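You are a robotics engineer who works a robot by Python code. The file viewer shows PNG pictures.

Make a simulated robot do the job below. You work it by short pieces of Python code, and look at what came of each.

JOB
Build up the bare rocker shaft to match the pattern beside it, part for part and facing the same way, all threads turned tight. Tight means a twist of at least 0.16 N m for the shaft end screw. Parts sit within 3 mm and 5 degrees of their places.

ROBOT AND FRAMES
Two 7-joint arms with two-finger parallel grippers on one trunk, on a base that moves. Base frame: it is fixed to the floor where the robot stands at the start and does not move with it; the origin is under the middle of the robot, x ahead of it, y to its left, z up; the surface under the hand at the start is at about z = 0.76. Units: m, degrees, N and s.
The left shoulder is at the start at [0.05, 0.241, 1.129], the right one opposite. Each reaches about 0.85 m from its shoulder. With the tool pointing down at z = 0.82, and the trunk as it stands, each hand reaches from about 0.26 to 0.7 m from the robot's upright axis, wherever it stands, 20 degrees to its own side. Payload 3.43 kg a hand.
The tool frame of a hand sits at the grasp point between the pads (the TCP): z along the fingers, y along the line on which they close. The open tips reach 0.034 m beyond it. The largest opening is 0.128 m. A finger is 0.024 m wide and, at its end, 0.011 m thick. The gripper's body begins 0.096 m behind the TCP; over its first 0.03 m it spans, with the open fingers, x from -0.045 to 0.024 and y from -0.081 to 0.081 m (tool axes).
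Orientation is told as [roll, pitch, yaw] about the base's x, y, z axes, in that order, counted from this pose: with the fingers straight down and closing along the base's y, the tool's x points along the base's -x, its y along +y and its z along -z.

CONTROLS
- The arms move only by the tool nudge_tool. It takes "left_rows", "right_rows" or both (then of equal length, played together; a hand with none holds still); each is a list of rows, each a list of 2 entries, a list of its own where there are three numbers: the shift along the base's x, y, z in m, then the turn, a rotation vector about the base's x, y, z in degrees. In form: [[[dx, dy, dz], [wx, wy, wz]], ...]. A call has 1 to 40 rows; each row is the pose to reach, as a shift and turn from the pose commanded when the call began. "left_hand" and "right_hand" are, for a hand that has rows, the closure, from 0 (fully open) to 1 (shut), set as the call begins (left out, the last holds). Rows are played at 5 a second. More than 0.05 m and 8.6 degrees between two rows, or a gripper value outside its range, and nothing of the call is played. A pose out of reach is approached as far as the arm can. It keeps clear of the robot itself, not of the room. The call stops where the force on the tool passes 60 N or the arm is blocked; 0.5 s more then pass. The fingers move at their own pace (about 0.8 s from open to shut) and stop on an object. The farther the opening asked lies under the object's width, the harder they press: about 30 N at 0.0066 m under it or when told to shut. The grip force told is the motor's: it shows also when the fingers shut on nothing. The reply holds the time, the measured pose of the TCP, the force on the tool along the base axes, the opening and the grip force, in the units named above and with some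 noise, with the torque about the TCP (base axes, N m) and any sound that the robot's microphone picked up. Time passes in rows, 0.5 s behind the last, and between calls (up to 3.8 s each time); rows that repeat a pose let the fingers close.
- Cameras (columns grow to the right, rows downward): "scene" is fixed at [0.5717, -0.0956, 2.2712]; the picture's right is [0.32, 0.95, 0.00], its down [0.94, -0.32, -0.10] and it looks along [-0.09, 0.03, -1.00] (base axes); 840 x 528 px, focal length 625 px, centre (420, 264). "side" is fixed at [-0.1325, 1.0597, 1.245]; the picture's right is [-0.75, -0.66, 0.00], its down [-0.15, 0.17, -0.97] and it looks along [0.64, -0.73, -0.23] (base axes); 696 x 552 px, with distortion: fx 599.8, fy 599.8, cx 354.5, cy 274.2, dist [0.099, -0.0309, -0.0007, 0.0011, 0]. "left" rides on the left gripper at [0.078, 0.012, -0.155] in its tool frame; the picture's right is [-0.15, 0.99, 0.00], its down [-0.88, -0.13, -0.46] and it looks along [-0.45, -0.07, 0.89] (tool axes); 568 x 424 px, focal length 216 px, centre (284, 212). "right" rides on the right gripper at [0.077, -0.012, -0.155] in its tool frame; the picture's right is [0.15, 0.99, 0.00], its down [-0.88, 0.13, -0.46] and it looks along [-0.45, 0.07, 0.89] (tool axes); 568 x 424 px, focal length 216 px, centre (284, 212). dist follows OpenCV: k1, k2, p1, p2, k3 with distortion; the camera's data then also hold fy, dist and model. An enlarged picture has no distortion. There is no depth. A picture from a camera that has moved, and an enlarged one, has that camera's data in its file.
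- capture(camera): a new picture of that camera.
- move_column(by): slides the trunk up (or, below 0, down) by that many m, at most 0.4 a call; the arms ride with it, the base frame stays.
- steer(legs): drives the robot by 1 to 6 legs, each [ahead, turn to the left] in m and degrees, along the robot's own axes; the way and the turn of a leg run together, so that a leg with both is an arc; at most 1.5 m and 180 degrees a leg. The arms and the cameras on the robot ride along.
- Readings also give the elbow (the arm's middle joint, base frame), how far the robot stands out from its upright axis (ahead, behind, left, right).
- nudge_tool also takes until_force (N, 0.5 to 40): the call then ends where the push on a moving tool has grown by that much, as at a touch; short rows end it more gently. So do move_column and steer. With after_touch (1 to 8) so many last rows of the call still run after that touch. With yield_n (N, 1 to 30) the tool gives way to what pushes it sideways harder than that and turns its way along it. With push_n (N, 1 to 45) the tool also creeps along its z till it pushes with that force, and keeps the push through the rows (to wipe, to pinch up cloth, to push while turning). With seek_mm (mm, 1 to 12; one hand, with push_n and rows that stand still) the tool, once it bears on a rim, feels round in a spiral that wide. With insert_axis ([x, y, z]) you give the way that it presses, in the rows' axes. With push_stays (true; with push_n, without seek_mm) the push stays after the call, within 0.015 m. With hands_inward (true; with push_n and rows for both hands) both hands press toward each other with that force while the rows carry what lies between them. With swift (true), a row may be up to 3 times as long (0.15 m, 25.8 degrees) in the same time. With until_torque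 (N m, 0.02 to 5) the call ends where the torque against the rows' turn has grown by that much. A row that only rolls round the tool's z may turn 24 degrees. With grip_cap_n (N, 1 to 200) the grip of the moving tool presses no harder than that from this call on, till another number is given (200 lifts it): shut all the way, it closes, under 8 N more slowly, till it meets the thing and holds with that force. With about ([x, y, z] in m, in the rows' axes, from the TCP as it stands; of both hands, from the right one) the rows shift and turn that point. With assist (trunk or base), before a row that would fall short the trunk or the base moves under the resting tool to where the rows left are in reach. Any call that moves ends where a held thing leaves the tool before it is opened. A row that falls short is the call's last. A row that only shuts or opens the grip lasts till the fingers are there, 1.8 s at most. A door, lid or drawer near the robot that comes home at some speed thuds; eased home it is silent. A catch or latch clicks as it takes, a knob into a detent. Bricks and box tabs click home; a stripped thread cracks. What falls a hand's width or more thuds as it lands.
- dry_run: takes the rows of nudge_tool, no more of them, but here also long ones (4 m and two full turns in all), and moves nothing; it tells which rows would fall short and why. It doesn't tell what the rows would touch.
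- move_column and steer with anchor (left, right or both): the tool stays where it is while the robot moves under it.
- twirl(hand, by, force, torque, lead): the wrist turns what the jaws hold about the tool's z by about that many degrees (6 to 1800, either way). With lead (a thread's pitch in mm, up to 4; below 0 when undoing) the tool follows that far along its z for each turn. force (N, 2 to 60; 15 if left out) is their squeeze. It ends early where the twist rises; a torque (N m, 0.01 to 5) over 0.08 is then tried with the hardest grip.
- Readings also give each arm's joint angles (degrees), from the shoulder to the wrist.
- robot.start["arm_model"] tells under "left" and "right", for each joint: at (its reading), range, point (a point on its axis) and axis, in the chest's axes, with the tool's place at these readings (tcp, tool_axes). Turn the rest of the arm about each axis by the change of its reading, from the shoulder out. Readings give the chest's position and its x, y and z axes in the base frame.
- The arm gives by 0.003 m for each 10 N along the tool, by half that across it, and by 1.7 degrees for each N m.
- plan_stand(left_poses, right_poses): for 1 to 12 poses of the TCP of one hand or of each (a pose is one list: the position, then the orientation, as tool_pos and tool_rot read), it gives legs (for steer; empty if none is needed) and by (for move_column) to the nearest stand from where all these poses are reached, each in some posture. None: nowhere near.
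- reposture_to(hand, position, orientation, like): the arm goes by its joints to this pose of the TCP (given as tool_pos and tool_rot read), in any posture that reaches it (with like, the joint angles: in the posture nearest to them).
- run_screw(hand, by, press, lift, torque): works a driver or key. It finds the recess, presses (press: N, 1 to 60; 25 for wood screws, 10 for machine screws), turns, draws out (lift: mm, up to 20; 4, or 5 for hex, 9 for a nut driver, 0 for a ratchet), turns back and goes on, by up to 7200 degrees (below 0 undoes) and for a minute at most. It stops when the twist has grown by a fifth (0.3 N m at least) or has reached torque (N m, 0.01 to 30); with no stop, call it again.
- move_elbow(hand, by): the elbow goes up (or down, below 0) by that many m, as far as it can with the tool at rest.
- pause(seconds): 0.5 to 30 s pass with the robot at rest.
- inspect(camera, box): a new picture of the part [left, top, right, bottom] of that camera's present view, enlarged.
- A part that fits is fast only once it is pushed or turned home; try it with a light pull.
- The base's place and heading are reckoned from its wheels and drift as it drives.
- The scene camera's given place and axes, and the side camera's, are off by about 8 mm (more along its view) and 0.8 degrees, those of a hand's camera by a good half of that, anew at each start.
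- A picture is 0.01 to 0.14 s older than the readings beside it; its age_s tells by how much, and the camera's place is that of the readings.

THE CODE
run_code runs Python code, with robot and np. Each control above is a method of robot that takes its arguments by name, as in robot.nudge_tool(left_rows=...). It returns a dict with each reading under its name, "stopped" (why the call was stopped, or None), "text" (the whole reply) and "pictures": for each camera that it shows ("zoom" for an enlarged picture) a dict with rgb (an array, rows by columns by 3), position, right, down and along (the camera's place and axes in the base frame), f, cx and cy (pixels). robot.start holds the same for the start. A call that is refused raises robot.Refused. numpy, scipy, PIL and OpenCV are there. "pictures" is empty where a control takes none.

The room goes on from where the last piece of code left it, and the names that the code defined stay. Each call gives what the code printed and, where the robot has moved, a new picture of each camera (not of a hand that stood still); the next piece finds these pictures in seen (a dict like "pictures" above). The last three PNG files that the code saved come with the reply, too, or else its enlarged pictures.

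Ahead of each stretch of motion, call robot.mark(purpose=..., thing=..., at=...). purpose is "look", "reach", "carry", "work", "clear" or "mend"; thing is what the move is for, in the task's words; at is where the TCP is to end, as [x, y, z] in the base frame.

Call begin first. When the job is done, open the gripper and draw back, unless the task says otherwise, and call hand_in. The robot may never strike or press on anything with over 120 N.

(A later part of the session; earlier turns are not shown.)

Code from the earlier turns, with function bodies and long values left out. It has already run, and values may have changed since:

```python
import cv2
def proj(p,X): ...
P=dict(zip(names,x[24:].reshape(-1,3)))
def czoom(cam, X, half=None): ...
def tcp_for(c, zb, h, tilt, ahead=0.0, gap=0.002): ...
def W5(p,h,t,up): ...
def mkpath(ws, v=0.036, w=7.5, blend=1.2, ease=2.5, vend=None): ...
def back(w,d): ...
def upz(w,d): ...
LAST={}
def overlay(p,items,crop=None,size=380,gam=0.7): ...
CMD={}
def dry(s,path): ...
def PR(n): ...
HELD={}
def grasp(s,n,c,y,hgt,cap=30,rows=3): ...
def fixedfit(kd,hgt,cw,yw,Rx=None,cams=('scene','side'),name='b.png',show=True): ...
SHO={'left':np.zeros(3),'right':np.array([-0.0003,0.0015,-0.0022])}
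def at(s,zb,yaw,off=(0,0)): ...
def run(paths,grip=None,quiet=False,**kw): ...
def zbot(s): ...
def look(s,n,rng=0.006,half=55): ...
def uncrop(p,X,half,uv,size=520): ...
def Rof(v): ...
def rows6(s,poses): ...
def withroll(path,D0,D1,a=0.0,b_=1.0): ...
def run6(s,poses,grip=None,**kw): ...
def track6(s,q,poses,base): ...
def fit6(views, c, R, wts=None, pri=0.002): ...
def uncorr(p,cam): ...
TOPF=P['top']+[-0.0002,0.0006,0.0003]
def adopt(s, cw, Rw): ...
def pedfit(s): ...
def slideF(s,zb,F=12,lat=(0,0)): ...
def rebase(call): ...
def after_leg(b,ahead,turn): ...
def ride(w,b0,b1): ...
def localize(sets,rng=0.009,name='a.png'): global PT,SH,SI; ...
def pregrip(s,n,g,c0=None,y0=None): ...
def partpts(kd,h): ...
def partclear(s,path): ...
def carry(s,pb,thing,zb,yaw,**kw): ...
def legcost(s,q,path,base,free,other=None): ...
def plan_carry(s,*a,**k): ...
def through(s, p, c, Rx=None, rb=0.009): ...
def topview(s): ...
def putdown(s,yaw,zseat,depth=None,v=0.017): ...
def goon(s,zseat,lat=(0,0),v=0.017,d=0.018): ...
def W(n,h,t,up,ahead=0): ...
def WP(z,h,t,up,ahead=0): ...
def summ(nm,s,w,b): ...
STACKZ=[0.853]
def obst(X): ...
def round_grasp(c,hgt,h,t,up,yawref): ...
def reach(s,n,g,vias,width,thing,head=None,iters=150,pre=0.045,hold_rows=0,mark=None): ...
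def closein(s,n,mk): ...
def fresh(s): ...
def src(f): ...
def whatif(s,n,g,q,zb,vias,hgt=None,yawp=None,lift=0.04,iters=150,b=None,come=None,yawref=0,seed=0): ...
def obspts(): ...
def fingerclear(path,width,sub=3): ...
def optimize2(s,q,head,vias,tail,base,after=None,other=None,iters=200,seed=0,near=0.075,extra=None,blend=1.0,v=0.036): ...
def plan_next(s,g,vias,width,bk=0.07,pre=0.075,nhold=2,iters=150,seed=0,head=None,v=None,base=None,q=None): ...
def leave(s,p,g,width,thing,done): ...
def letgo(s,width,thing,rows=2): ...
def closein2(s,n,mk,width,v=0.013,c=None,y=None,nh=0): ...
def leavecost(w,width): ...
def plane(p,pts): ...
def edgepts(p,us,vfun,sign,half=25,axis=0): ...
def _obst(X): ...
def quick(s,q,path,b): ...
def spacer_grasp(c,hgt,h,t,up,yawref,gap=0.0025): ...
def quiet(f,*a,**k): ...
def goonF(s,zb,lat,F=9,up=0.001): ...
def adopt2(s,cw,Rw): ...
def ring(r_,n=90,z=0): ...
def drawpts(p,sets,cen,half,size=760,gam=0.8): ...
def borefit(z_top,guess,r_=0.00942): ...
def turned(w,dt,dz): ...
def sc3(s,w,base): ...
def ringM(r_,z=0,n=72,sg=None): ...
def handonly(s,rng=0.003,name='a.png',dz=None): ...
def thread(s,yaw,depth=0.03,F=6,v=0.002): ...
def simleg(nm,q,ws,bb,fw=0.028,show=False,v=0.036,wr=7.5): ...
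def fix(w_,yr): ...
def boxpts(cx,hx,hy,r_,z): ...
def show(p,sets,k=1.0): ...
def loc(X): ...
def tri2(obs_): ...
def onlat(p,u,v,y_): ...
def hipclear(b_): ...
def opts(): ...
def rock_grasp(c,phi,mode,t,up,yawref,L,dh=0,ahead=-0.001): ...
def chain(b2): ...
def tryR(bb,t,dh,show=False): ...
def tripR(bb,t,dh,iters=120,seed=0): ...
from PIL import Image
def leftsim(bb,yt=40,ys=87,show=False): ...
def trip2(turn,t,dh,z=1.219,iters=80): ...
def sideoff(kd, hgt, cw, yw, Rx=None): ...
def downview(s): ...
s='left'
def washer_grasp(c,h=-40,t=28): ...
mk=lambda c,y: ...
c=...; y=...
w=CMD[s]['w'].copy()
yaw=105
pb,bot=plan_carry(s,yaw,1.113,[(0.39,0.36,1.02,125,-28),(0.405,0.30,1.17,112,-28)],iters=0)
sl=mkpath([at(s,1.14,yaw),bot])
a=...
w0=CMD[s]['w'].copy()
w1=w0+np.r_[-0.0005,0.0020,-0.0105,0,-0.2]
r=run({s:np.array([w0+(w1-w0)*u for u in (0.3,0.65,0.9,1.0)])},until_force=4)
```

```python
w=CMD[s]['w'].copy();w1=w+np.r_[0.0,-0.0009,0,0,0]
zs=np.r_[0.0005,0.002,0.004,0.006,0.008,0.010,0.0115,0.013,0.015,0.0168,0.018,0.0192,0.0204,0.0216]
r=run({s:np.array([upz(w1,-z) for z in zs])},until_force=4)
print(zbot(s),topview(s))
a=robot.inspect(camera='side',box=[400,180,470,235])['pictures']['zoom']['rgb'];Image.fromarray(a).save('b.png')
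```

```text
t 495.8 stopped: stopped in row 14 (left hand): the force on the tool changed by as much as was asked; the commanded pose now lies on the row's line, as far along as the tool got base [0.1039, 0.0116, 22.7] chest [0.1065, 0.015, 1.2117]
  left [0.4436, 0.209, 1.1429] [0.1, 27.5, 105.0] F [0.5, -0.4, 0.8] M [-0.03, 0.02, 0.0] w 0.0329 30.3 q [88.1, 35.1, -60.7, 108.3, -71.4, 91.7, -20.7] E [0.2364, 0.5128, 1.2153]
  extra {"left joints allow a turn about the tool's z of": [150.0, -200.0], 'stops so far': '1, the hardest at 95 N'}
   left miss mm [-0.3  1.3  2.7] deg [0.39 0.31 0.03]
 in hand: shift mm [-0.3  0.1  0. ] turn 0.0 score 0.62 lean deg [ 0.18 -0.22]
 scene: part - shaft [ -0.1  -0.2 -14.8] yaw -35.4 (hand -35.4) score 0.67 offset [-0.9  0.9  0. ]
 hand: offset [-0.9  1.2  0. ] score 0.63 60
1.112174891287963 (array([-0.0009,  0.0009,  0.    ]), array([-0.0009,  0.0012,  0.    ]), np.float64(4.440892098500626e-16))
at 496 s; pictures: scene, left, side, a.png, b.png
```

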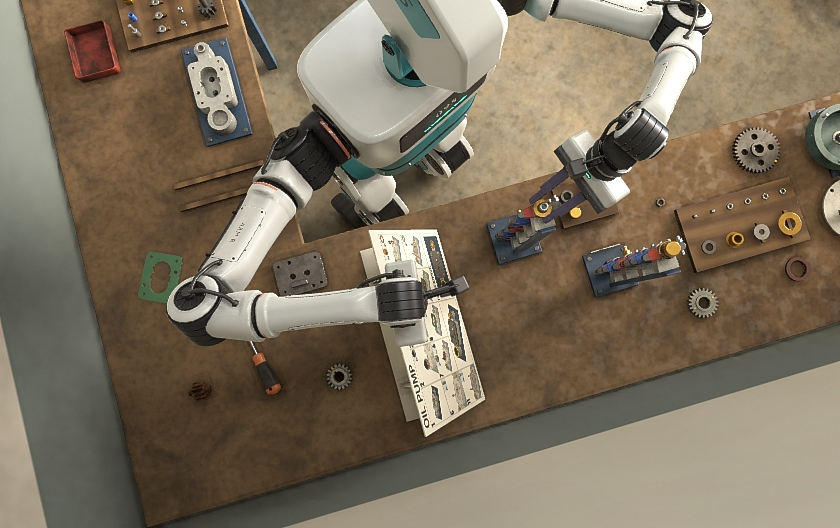

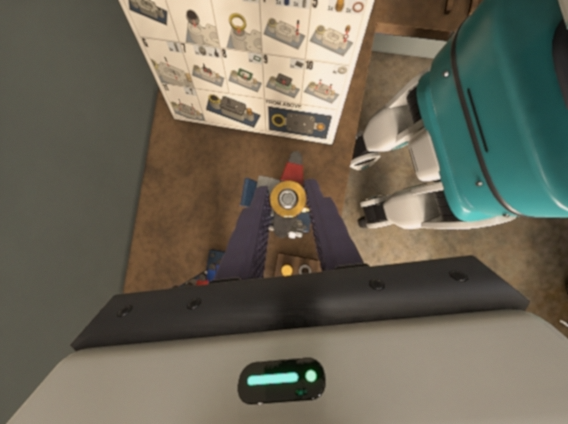

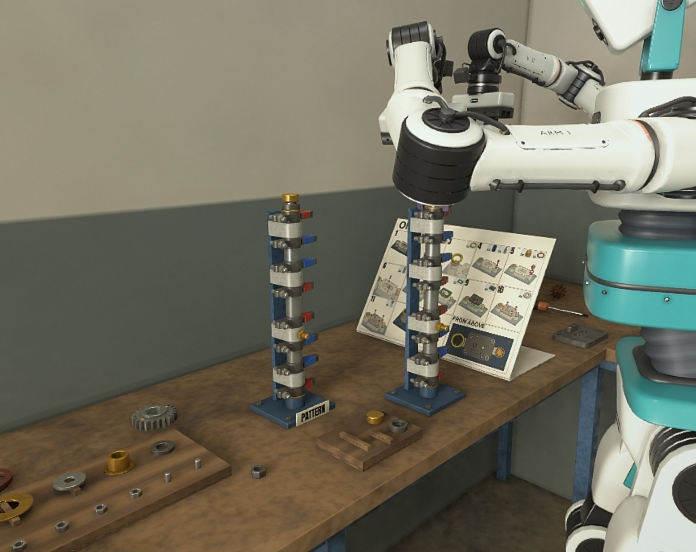

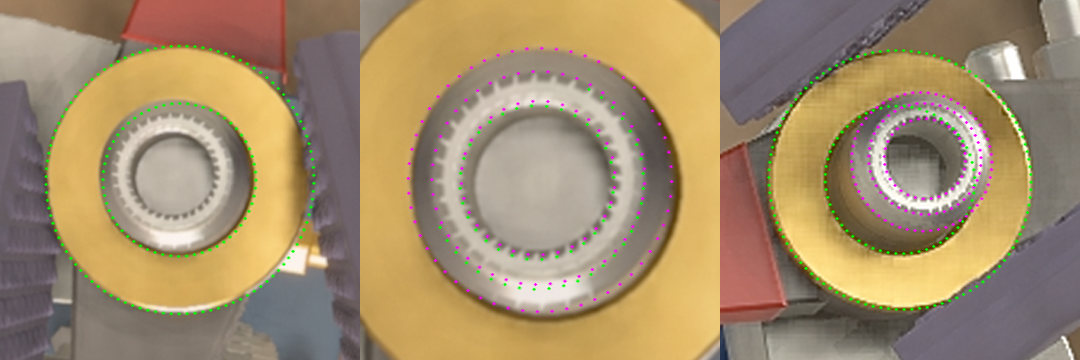

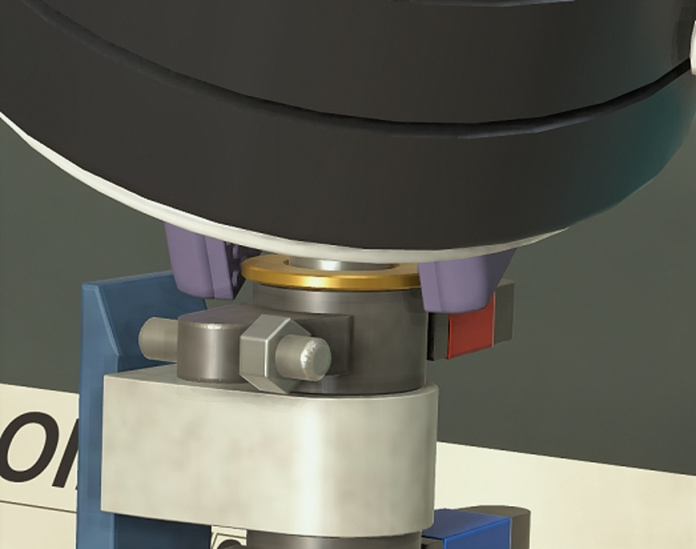

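```python
STACKZ[0]=1.116;SHO[s]=np.array([-0.0012,0.0005,-0.0005])
w=CMD[s]['w'].copy()
mk=lambda c,y: fix(W5(tcp_for(c,c[2]-0.01,-18,24,ahead=-0.0015,gap=0.0018),-18,24,1),160)
g=mk(PR('col'),0)
p=plan_next(s,g,[(0.395,0.335,1.07,132,-24)],0.040,iters=0,head=[w,back(w,0.035),back(w,0.05)+np.r_[-0.012,0.04,0.0,4,1]],nhold=3,v=[0.012,0.024,0.034,0.036,0.025])
print(np.round(p,3));print(dry(s,np.r_[p,g[None]]))
```

```text
cost 5.0 [[0.395, 0.335, 1.07, 132.0, -24.0]]
 n=23 err 0.0008 jm [ 79.  58.  67.   7.  33.  18. 147.] dq 8 end [  48.   62.  -80.  122. -131.   55.   25.] E [0.07 0.55 1.11] {'f_shaft': (-0.002, 1), 'f_post': (-0.008, 0), 'f_table': (0.015, 22)}
 finger gap mm [  5.   6.   7.   9.  10.  10.  11.  14.  18.  23.  28.  34.  41.  46.  52.  59.  67.  75.  82.  89.  95. 101. 107. 111. 116.]
[[  0.444   0.209   1.143 105.    -27.913]
 [  0.444   0.209   1.143 105.    -27.913]
 [  0.444   0.209   1.143 105.    -27.913]
 [  0.444   0.21    1.145 105.001 -27.913]
 [  0.443   0.214   1.152 105.011 -27.911]
 [  0.441   0.219   1.161 105.107 -27.887]
 [  0.439   0.229   1.171 105.576 -27.772]
 [  0.434   0.244   1.177 106.829 -27.485]
 [  0.428   0.262   1.177 109.216 -27.026]
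 [  0.421   0.28    1.164 113.05  -26.44 ]
 [  0.414   0.296   1.141 118.066 -25.773]
 [  0.406   0.311   1.113 123.575 -25.093]
 [  0.398   0.325   1.084 129.303 -24.508]
 [  0.39    0.336   1.053 135.355 -24.15 ]
 [  0.381   0.345   1.021 141.727 -24.024]
 [  0.371   0.352   0.988 148.199 -24.002]
 [  0.363   0.358   0.956 154.311 -24.   ]
 [  0.359   0.362   0.926 158.982 -24.   ]
 [  0.361   0.362   0.901 161.251 -24.   ]
 [  0.365   0.361   0.886 161.856 -24.   ]
 [  0.367   0.361   0.882 162.    -24.   ]]
every row is in reach
at 496 s; pictures: scene, side
```

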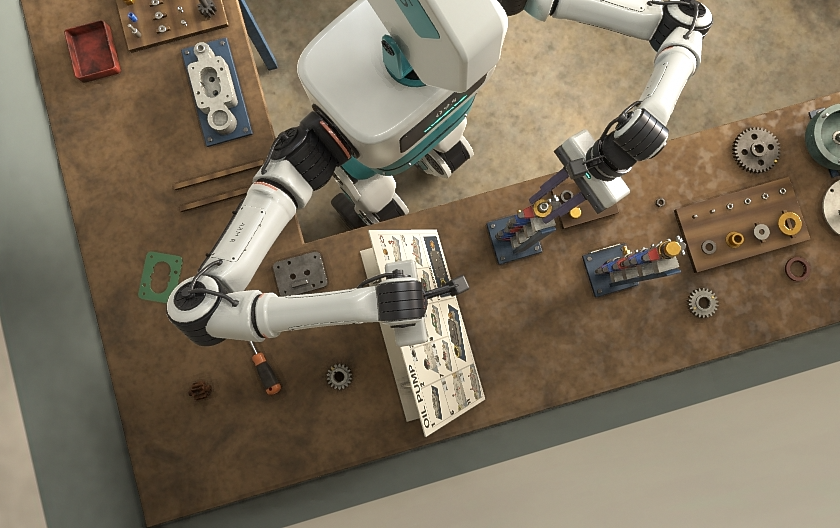

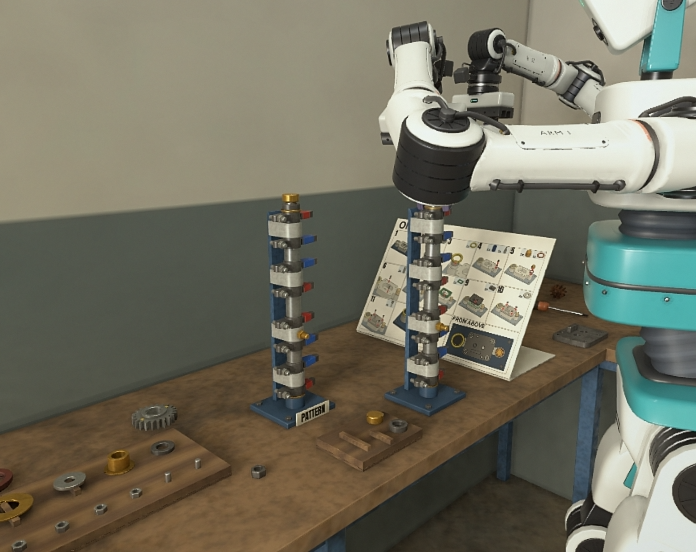

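```python
r=leave(s,p,g,0.040,'collar','brass washer')
if r and not r['stopped']:
    c,y=look(s,'col')
    _=fixedfit('R',0.018,np.r_[TOPF[:2],1.112],-93,cams=('scene',),name='a.png')
```

```text
21 every row is in reach
t 500.8 stopped: None base [0.1038, 0.0116, 22.7] chest [0.1052, 0.0155, 1.2112]
  left [0.3659, 0.3609, 0.8804] [0.2, 24.0, 162.0] F [1.0, 0.5, 1.0] M [0.0, 0.01, -0.01] w 0.0397 0.1 q [53.5, 72.2, -76.5, 132.8, -121.6, 59.3, 22.8] E [0.0282, 0.5547, 1.1472]
  extra {"left joints allow a turn about the tool's z of": [200.0, -150.0], 'stops so far': '1, the hardest at 95 N'}
   left miss mm [-1.1  2.9 -1.4] deg [-0.25  0.1  -0.05]
  col seen vs map mm [-1.   1.7  0. ] yaw +0.0 score 0.74
 fixed cams: shift mm [ 1.2 -0.9  1.6] yaw -94.3 score 0.41  part - shaft top mm [  1.   -0.3 -14.6]
at 501 s; pictures: scene, left, side, b.png, a.png
```

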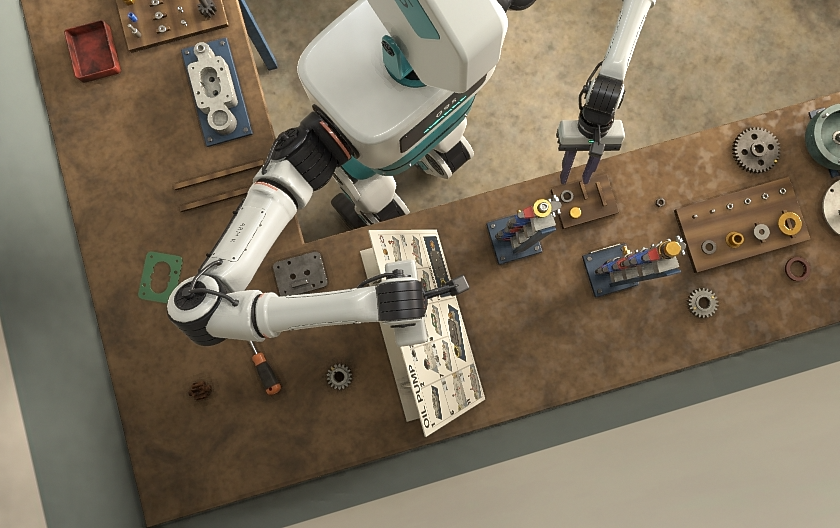

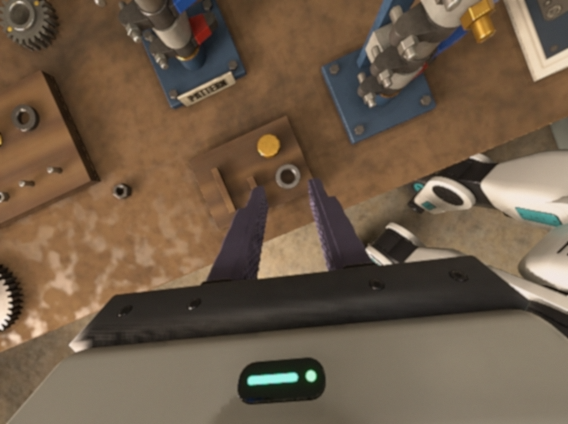

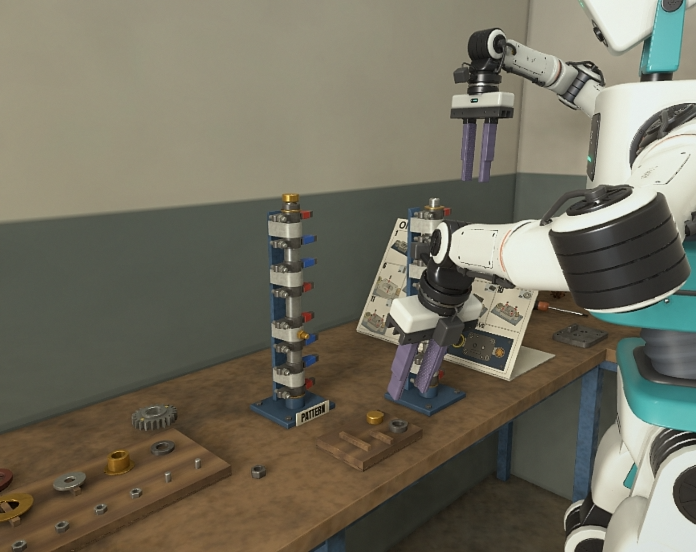

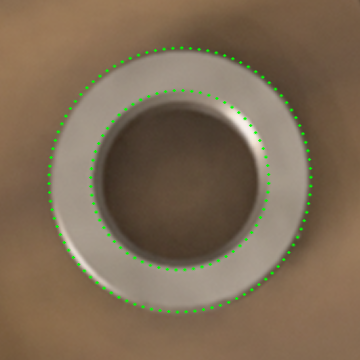

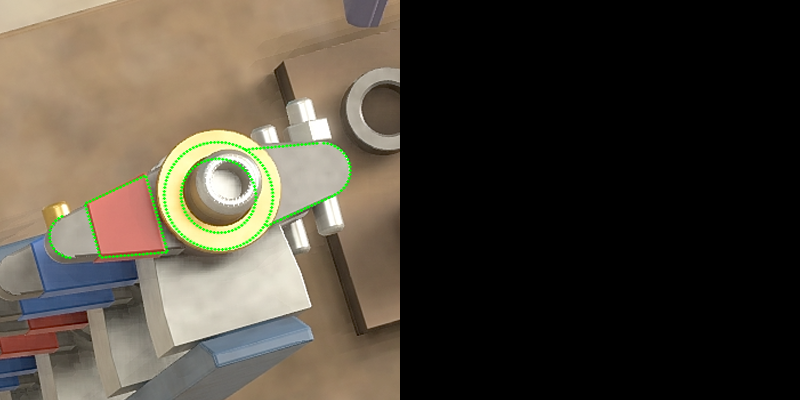

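```python
res=closein2(s,'col',mk,None or 0.040,c=c,y=y,v=0.014)
if res: c,y=res
a=robot.inspect(camera='side',box=[360,395,430,450])['pictures']['zoom']['rgb'];Image.fromarray(a).save('b.png')
```

```text
n=9 err 0.0004 jm [114.  76.  67.  12.  33.  55. 147.] dq 2 end [  48.   62.  -80.  122. -131.   55.   25.] E [0.07 0.55 1.11] {'f_table': (0.016, 7)}
9 rows
t 502.7 stopped: None base [0.1038, 0.0116, 22.7] chest [0.1051, 0.0155, 1.2112]
  left [0.3952, 0.3517, 0.8139] [0.2, 24.0, 161.9] F [0.2, -0.5, 0.5] M [0.0, -0.02, 0.04] w 0.0397 0.2 q [47.6, 62.4, -79.5, 122.0, -130.8, 55.0, 24.0] E [0.0635, 0.5494, 1.1057]
  extra {"left joints allow a turn about the tool's z of": [230.0, -210.0], 'stops so far': '1, the hardest at 95 N'}
   left miss mm [-1.3  0.3 -0.7] deg [-0.15  0.08 -0.14]
 seen vs planned mm [ 0.2 -2.2  0. ] yaw 0.0 score 0.67  hand off (along, closing, up) [ 0.9 -0.3  0.3] [-0.1  0. ]
at 503 s; pictures: scene, left, side, a.png, b.png
```

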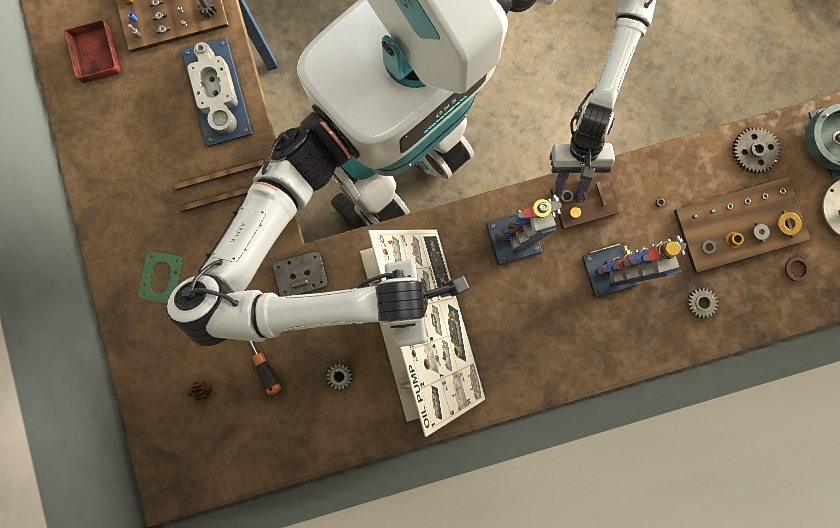

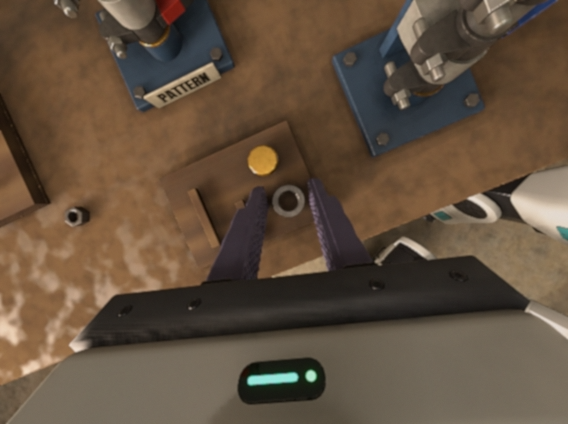

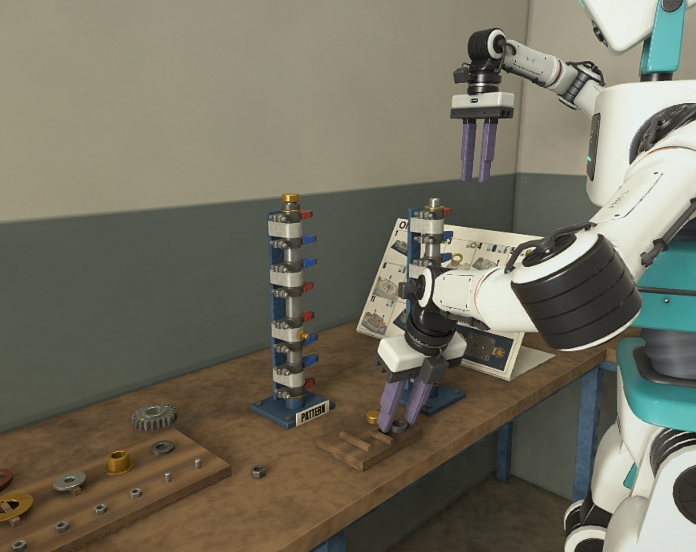

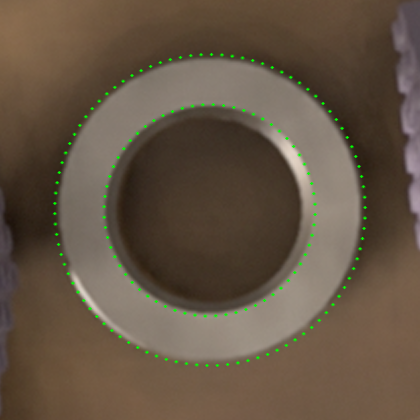

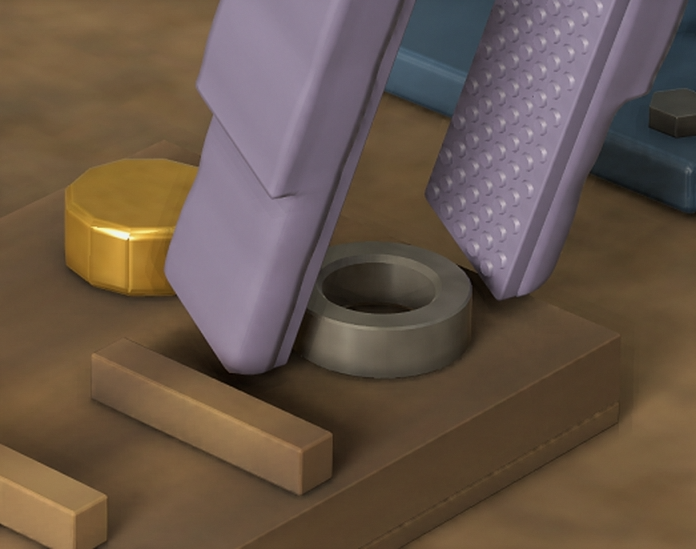

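```python
grasp(s,'col',c,y,0.010,cap=200,rows=3)
ok=0.027<LAST['left_grip_width']<0.031 and abs(HELD[s]['cl'][1])<0.001
yaw=115
pb,bot=plan_carry(s,yaw,1.116,[(0.385,0.35,1.01,140,-24),(0.40,0.305,1.17,122,-24)],iters=0)
sl=mkpath([at(s,1.14,yaw),bot]);print([(w_,(fingerclear(sl,w_,2).min(0)*1000).round(1)) for w_ in (0.030,0.040)])
if ok:
    r=carry(s,pb,'collar',1.116,yaw)
    if r and not r['stopped']:
        print(topview(s))
        a=robot.inspect(camera='side',box=[400,165,470,220])['pictures']['zoom']['rgb'];Image.fromarray(a).save('b.png')
```

```text
t 503.9 stopped: None base [0.1039, 0.0116, 22.7] chest [0.1052, 0.0155, 1.2112]
  left [0.3952, 0.3517, 0.8137] [0.2, 24.0, 161.9] F [0.7, 0.5, -0.3] M [0.03, -0.02, -0.01] w 0.0285 29.9 q [47.6, 62.4, -79.5, 122.0, -130.8, 55.0, 24.0] E [0.0635, 0.5494, 1.1057]
  extra {"left joints allow a turn about the tool's z of": [230.0, -210.0], 'stops so far': '1, the hardest at 95 N'}
   left miss mm [-1.3  0.4 -0.8] deg [-0.15  0.08 -0.14]
 on closing moved mm [0.1 0.1 0. ] turn 0.0 score 0.59
 cl mm [-4.4  0.  28.6] tau -23.97 dyaw 161.86
 cost 3.9 [[0.385, 0.35, 1.01, 140.0, -24.0], [0.4, 0.305, 1.17, 122.0, -24.0]]
 n=17 err 0.0004 jm [ 73.  56.  68.  14.  34.  17. 148.] dq 8 end [ 96.  33. -61. 107. -71.  95.  -7.] E [0.24 0.5  1.25] {'f_shaft': (0.014, 16), 'f_post': (0.025, 16), 'f_table': (0.023, 0)}
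 n=2 err 0.0003 jm [ 76.  56.  84.  34.  90.  22. 165.] dq 1 end [ 93.  34. -63. 110. -74.  92.  -7.] E [0.24 0.51 1.23] {'f_shaft': (-0.002, 1), 'f_post': (-0.0, 1)}
 lowest near the shaft 0.000
[(0.03, array([ 5.1, 15.3])), (0.04, array([10.1, 12.2]))]
 part clearance {'shaft': (0.012, 16), 'post': (0.025, 16)}
every row is in reach
t 507.8 stopped: None base [0.1038, 0.0116, 22.7] chest [0.1058, 0.0153, 1.2107]
  left [0.4417, 0.206, 1.1777] [-0.1, 23.8, 114.8] F [0.4, -0.8, -0.9] M [0.01, -0.01, 0.01] w 0.0285 30.1 q [95.8, 32.8, -61.5, 107.9, -71.0, 94.5, -7.1] E [0.2432, 0.5029, 1.2477]
  extra {"left joints allow a turn about the tool's z of": [170.0, -230.0], 'stops so far': '1, the hardest at 95 N'}
   left miss mm [-1.2  0.4 -1.3] deg [ 0.2  -0.05 -0.16]
 in hand: shift mm [ 0.  -0.2 -0. ] turn 0.0 score 0.53 lean deg [-0.2  -0.27]
 scene: part - shaft [-1.8  0.4 20.3] yaw -47.4 (hand -47.4) score 0.48 offset [0.1 0.2 0. ]
 hand: offset [-0.5  0.6  0. ] score 0.60 104
(array([0.0001, 0.0002, 0.    ]), array([-0.0005,  0.0006,  0.    ]), np.float64(4.440892098500626e-16))
at 508 s; pictures: scene, left, side, a.png, b.png
```

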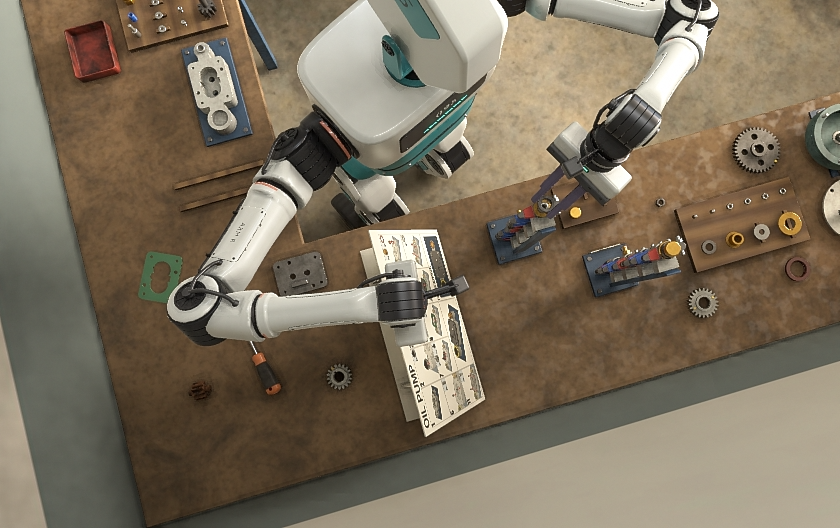

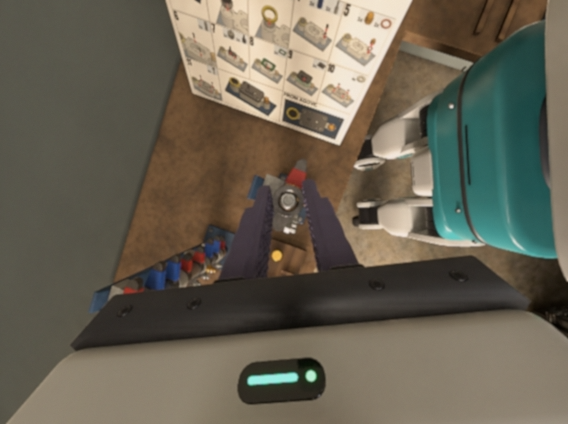

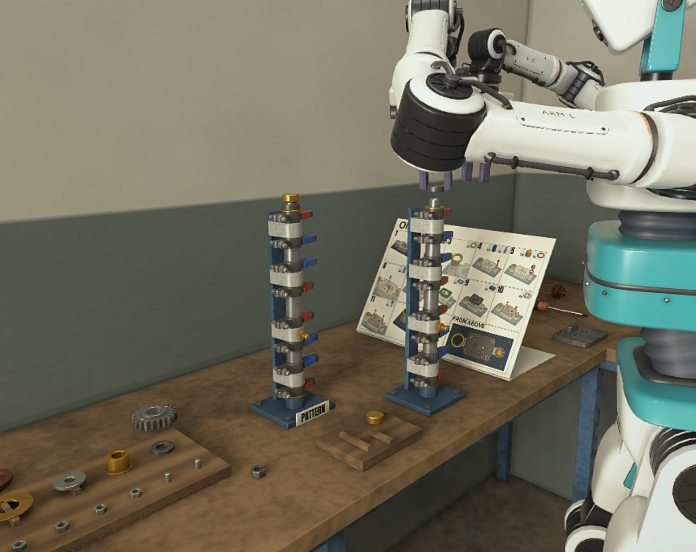

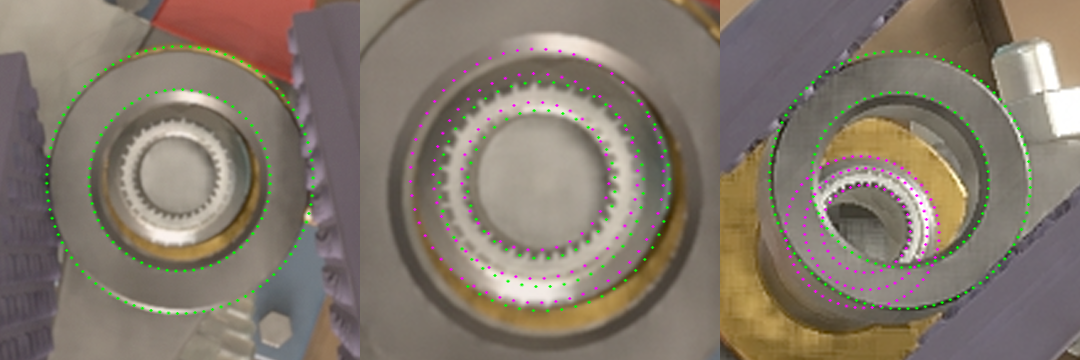

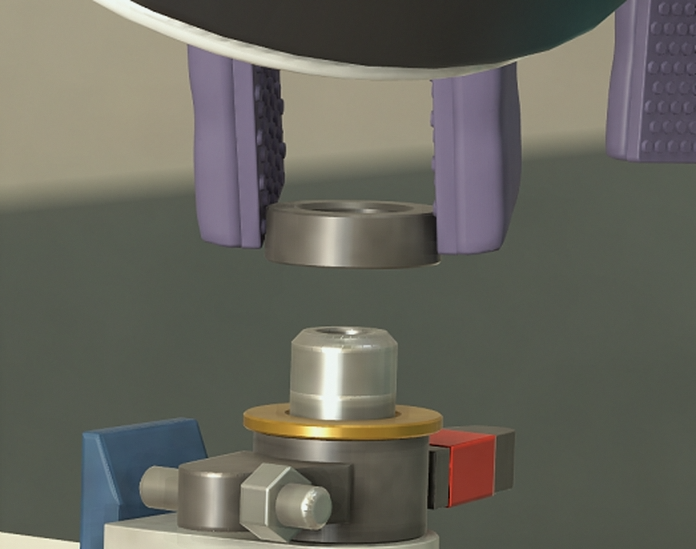

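```python
w0=CMD[s]['w'].copy();w1=w0+np.r_[0.0016,-0.0006,-0.0088,0,-0.2]
r=run({s:np.array([w0+(w1-w0)*u for u in (0.3,0.65,0.9,1.0)])},until_force=4)
print(topview(s))
```

```text
t 508.9 stopped: None base [0.1039, 0.0116, 22.7] chest [0.1058, 0.0153, 1.2107]
  left [0.445, 0.2065, 1.1706] [-0.1, 23.9, 114.8] F [-0.5, 0.0, -0.1] M [-0.02, 0.01, 0.04] w 0.0285 29.6 q [94.9, 33.0, -62.0, 108.3, -71.9, 93.8, -7.5] E [0.2438, 0.5025, 1.2442]
  extra {"left joints allow a turn about the tool's z of": [160.0, -230.0], 'stops so far': '1, the hardest at 95 N'}
   left miss mm [-1.7  1.3  0.9] deg [ 0.29 -0.04 -0.22]
 in hand: shift mm [0.  0.1 0. ] turn 0.0 score 0.51 lean deg [-0.28 -0.17]
 scene: part - shaft [ 0.2  0.4 13.7] yaw -47.4 (hand -47.4) score 0.48 offset [-0.8  0.5  0. ]
 hand: offset [-1.1  0.9  0. ] score 0.62 98
(array([-0.0008,  0.0005,  0.    ]), array([-0.0011,  0.0009,  0.    ]), np.float64(4.440892098500626e-16))
at 509 s; pictures: scene, left, side, a.png
```

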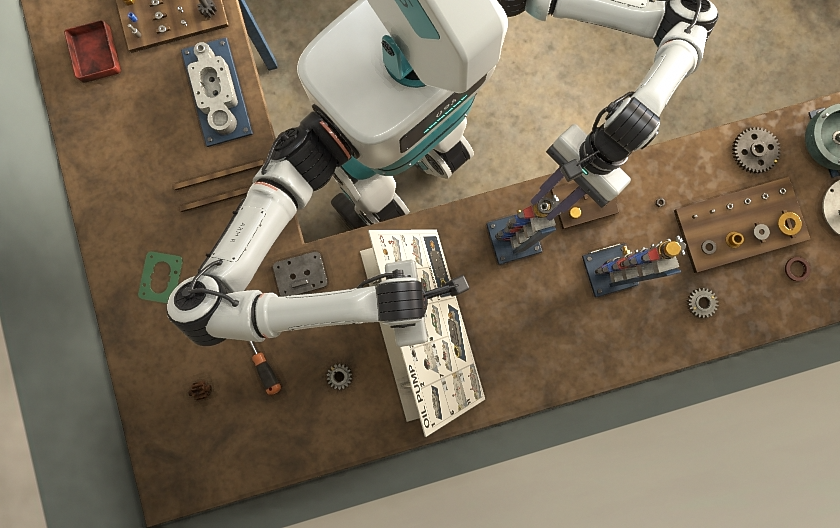

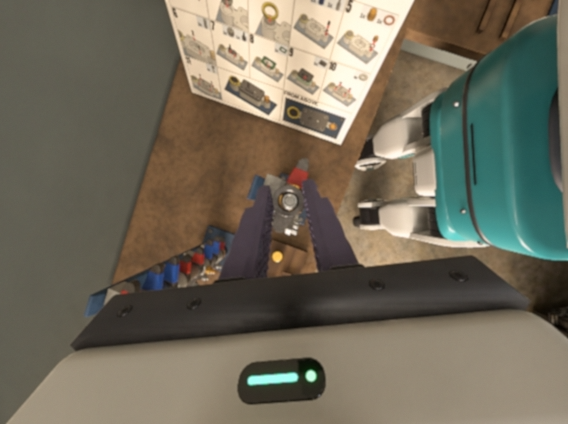

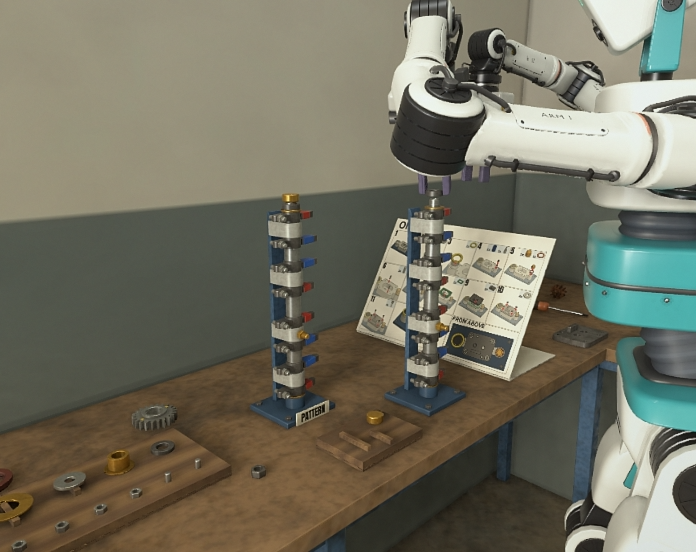

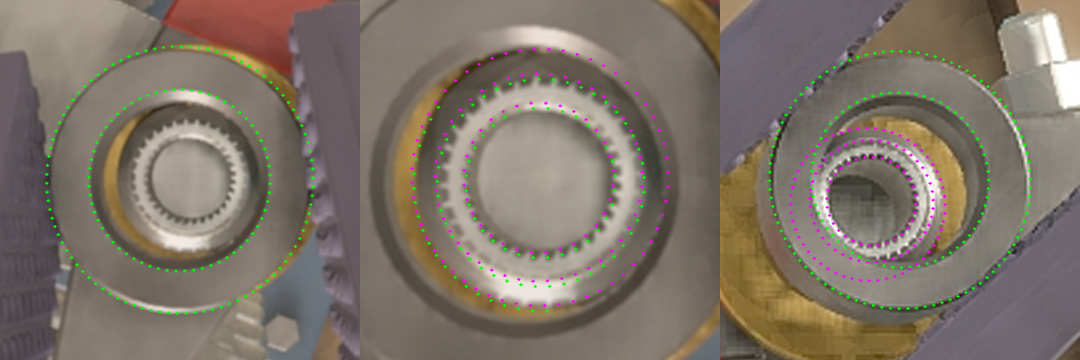

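```python
w=CMD[s]['w'].copy();w1=w+np.r_[-0.0003,-0.0003,0,0,0]
zs=np.r_[0.0015,0.004,0.0065,0.009,0.0115,0.0135,0.015,0.0165,0.0178,0.019,0.0202,0.0214]
r=run({s:np.array([upz(w1,-z) for z in zs])},until_force=4)
print(zbot(s),topview(s))
a=robot.inspect(camera='side',box=[400,180,470,235])['pictures']['zoom']['rgb'];Image.fromarray(a).save('b.png')
```

```text
t 511.1 stopped: stopped in row 8 (left hand): the force on the tool changed by as much as was asked; the commanded pose now lies on the row's line, as far along as the tool got base [0.1038, 0.0116, 22.7] chest [0.1054, 0.0154, 1.2107]
  left [0.4443, 0.2056, 1.1554] [0.0, 23.8, 114.8] F [-2.1, 0.7, 0.6] M [0.02, 0.09, 0.03] w 0.0285 30.0 q [93.2, 33.4, -62.8, 109.6, -73.3, 92.6, -7.5] E [0.2437, 0.5044, 1.2353]
  extra {"left joints allow a turn about the tool's z of": [160.0, -230.0], 'stops so far': '1, the hardest at 95 N'}
   left miss mm [-0.7  0.6  7.8] deg [ 0.38  0.09 -0.24]
 in hand: shift mm [0. 0. 0.] turn 0.0 score 0.56 lean deg [-0.14 -0.27]
 scene: part - shaft [ 0.6 -0.4 -0.8] yaw -47.4 (hand -47.4) score 0.52 offset [-0.5  0.4  0. ]
 hand: offset [-0.7  0.6  0. ] score 0.68 77
1.1191763911641688 (array([-0.0005,  0.0004,  0.    ]), array([-0.0007,  0.0006,  0.    ]), np.float64(4.440892098500626e-16))
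at 511 s; pictures: scene, left, side, a.png, b.png
```

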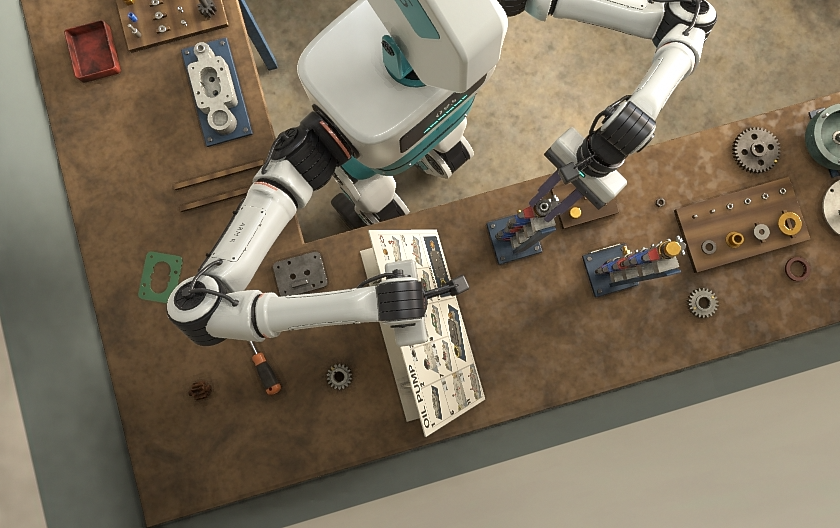

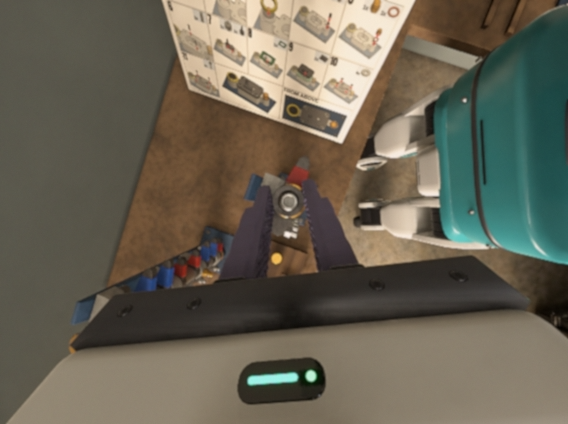

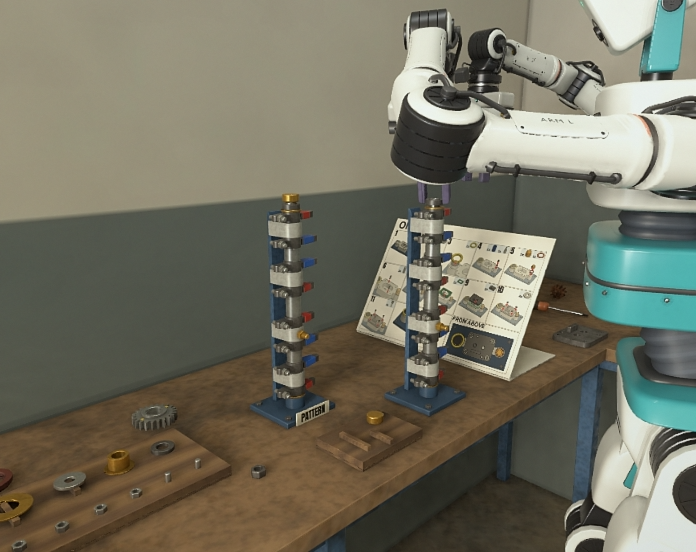

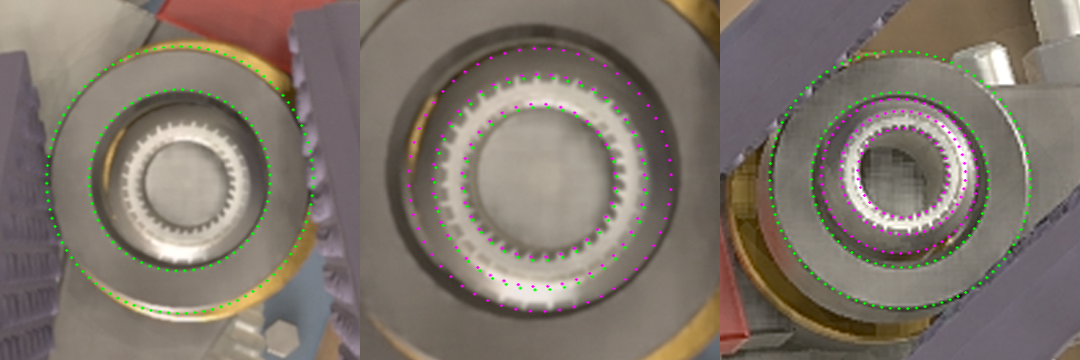

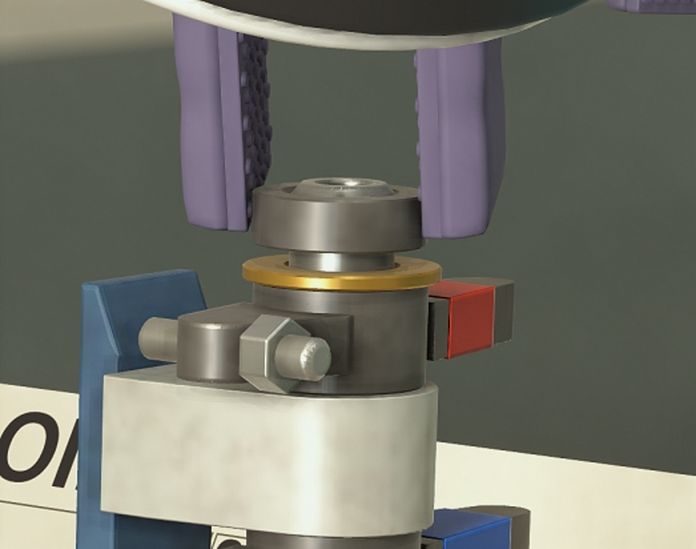

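```python
w=CMD[s]['w'].copy();w1=w+np.r_[-0.0008,0.0004,0,0,0]
zs=np.r_[-0.0002,0.0004,0.0014,0.0026,0.0038,0.005,0.0062]
r=run({s:np.array([upz(w1,-z) for z in zs])},until_force=4)
print(zbot(s),topview(s))
a=robot.inspect(camera='side',box=[400,180,470,235])['pictures']['zoom']['rgb'];Image.fromarray(a).save('b.png')
```

```text
t 513.0 stopped: stopped in row 7 (left hand): the force on the tool changed by as much as was asked; the commanded pose now lies on the row's line, as far along as the tool got base [0.1039, 0.0116, 22.7] chest [0.1057, 0.0153, 1.2106]
  left [0.4437, 0.2056, 1.1522] [0.1, 24.0, 114.9] F [-0.2, 0.9, 0.2] M [0.02, 0.01, 0.01] w 0.0285 30.1 q [92.8, 33.8, -62.7, 110.2, -73.5, 92.2, -7.4] E [0.2422, 0.5069, 1.2349]
  extra {"left joints allow a turn about the tool's z of": [160.0, -230.0], 'heard': 'snap', 'stops so far': '1, the hardest at 95 N'}
   left miss mm [-0.2  0.8  3.5] deg [ 0.32  0.04 -0.01]
 in hand: shift mm [-0.1  0.1  0. ] turn 0.0 score 0.57 lean deg [-0.2 -0.2]
 scene: part - shaft [-0.3 -0.1 -3.5] yaw -47.2 (hand -47.2) score 0.52 offset [0.1 0.9 0. ]
 hand: offset [-0.2  1.1  0. ] score 0.63 70
1.1164807677344757 (array([0.0001, 0.0009, 0.    ]), array([-0.0002,  0.0011,  0.    ]), np.float64(4.440892098500626e-16))
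at 513 s; pictures: scene, side, a.png, b.png
```

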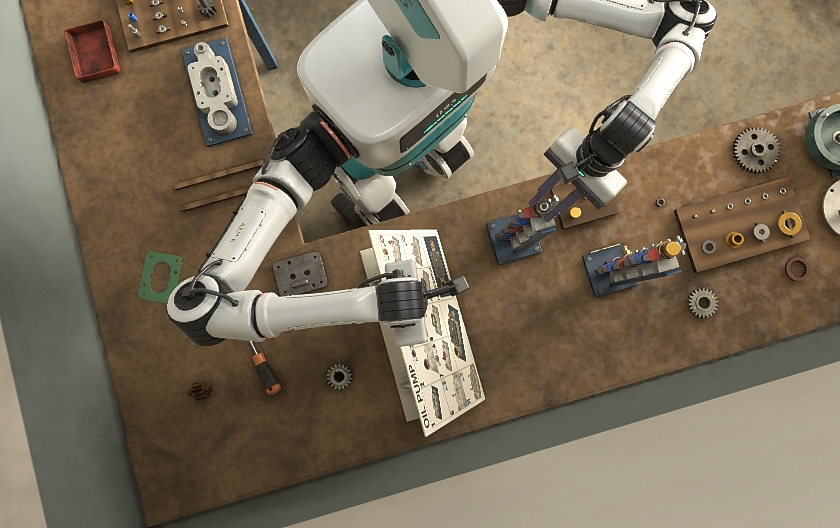

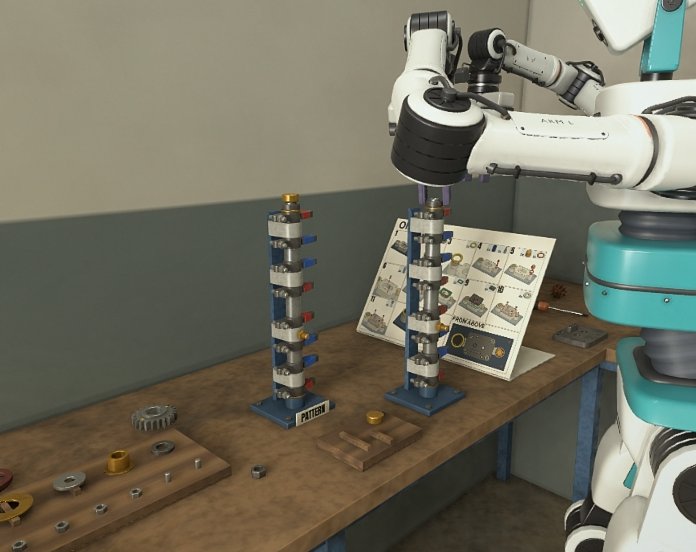

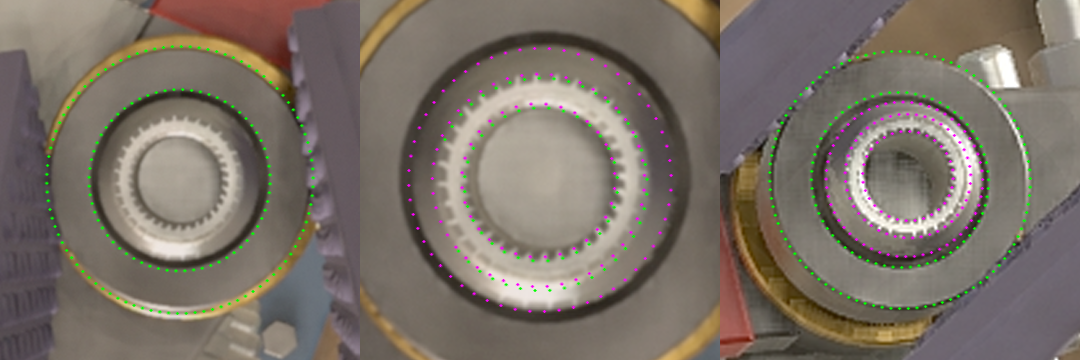

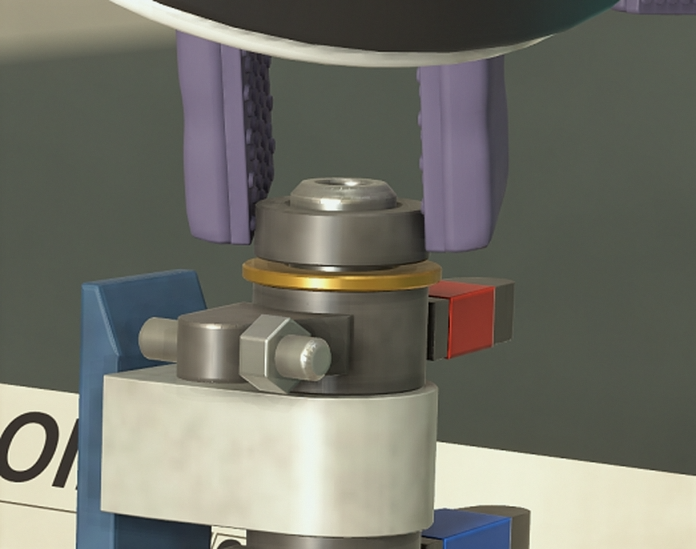

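```python
print(r['text'][-700:])
ims=[]
for X in (P['ptop']+[0,0,-0.02],TOPF+[0,0,-0.008]):
    q=czoom('side',X);ppm=q['f']/((X-q['position'])@q['along']);u,v=proj(q,X)
    im=overlay(q,[],crop=(u,v,0.025*ppm),size=700) if False else None
    k=700/(0.05*ppm);Mx=np.array([[k,0,350-k*u],[0,k,350-k*v]]);im=cv2.warpAffine((255*(q['rgb']/255.)**0.7).astype(np.uint8),Mx,(700,700),flags=cv2.INTER_CUBIC)
    los=q['position']-X;los[2]=0;los/=np.linalg.norm(los)
    for z in np.arange(1.104,1.143,0.002):
        pt=np.r_[X[:2]+0.015*los[:2],z];a,b_=(np.array(proj(q,pt))-[u,v])*k+350
        cv2.line(im,(int(a)-12,int(round(b_))),(int(a)+12,int(round(b_))),(0,255,0),1);cv2.putText(im,'%.0f'%((z-1.1)*1000),(int(a)+16,int(b_)+4),0,0.42,(255,0,0),1)
    ims.append(im)
Image.fromarray(np.concatenate(ims,1)).save('a.png')
```

```text
1, -0.01, -0.01]
right_grip_width: 0.0363
right_gripper_force: 0.0
right_joint angles: [138.9, 61.2, -109.7, 115.7, -58.8, 98.6, -3.2]
right_elbow: [0.4572, -0.384, 1.3314]
left joints allow a turn about the tool's z of: [160.0, -230.0]
trunk travel left (down, up): [-0.383, 0.018]
robot x, y, heading: [0.1039, 0.0116, 22.7]
stands out: [0.45, 0.28, 0.468, 0.572]
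chest position: [0.1057, 0.0153, 1.2106]
chest axes: [[0.9198, 0.3923, 0.0001], [-0.3923, 0.9198, 0.0], [-0.0001, 0.0, 1.0]]
heard: snap
stops so far: 1, the hardest at 95 N
stopped in row 7 (left hand): the force on the tool changed by as much as was asked; the commanded pose now lies on the row's line, as far along as the tool got
at 513 s; pictures: a.png
```

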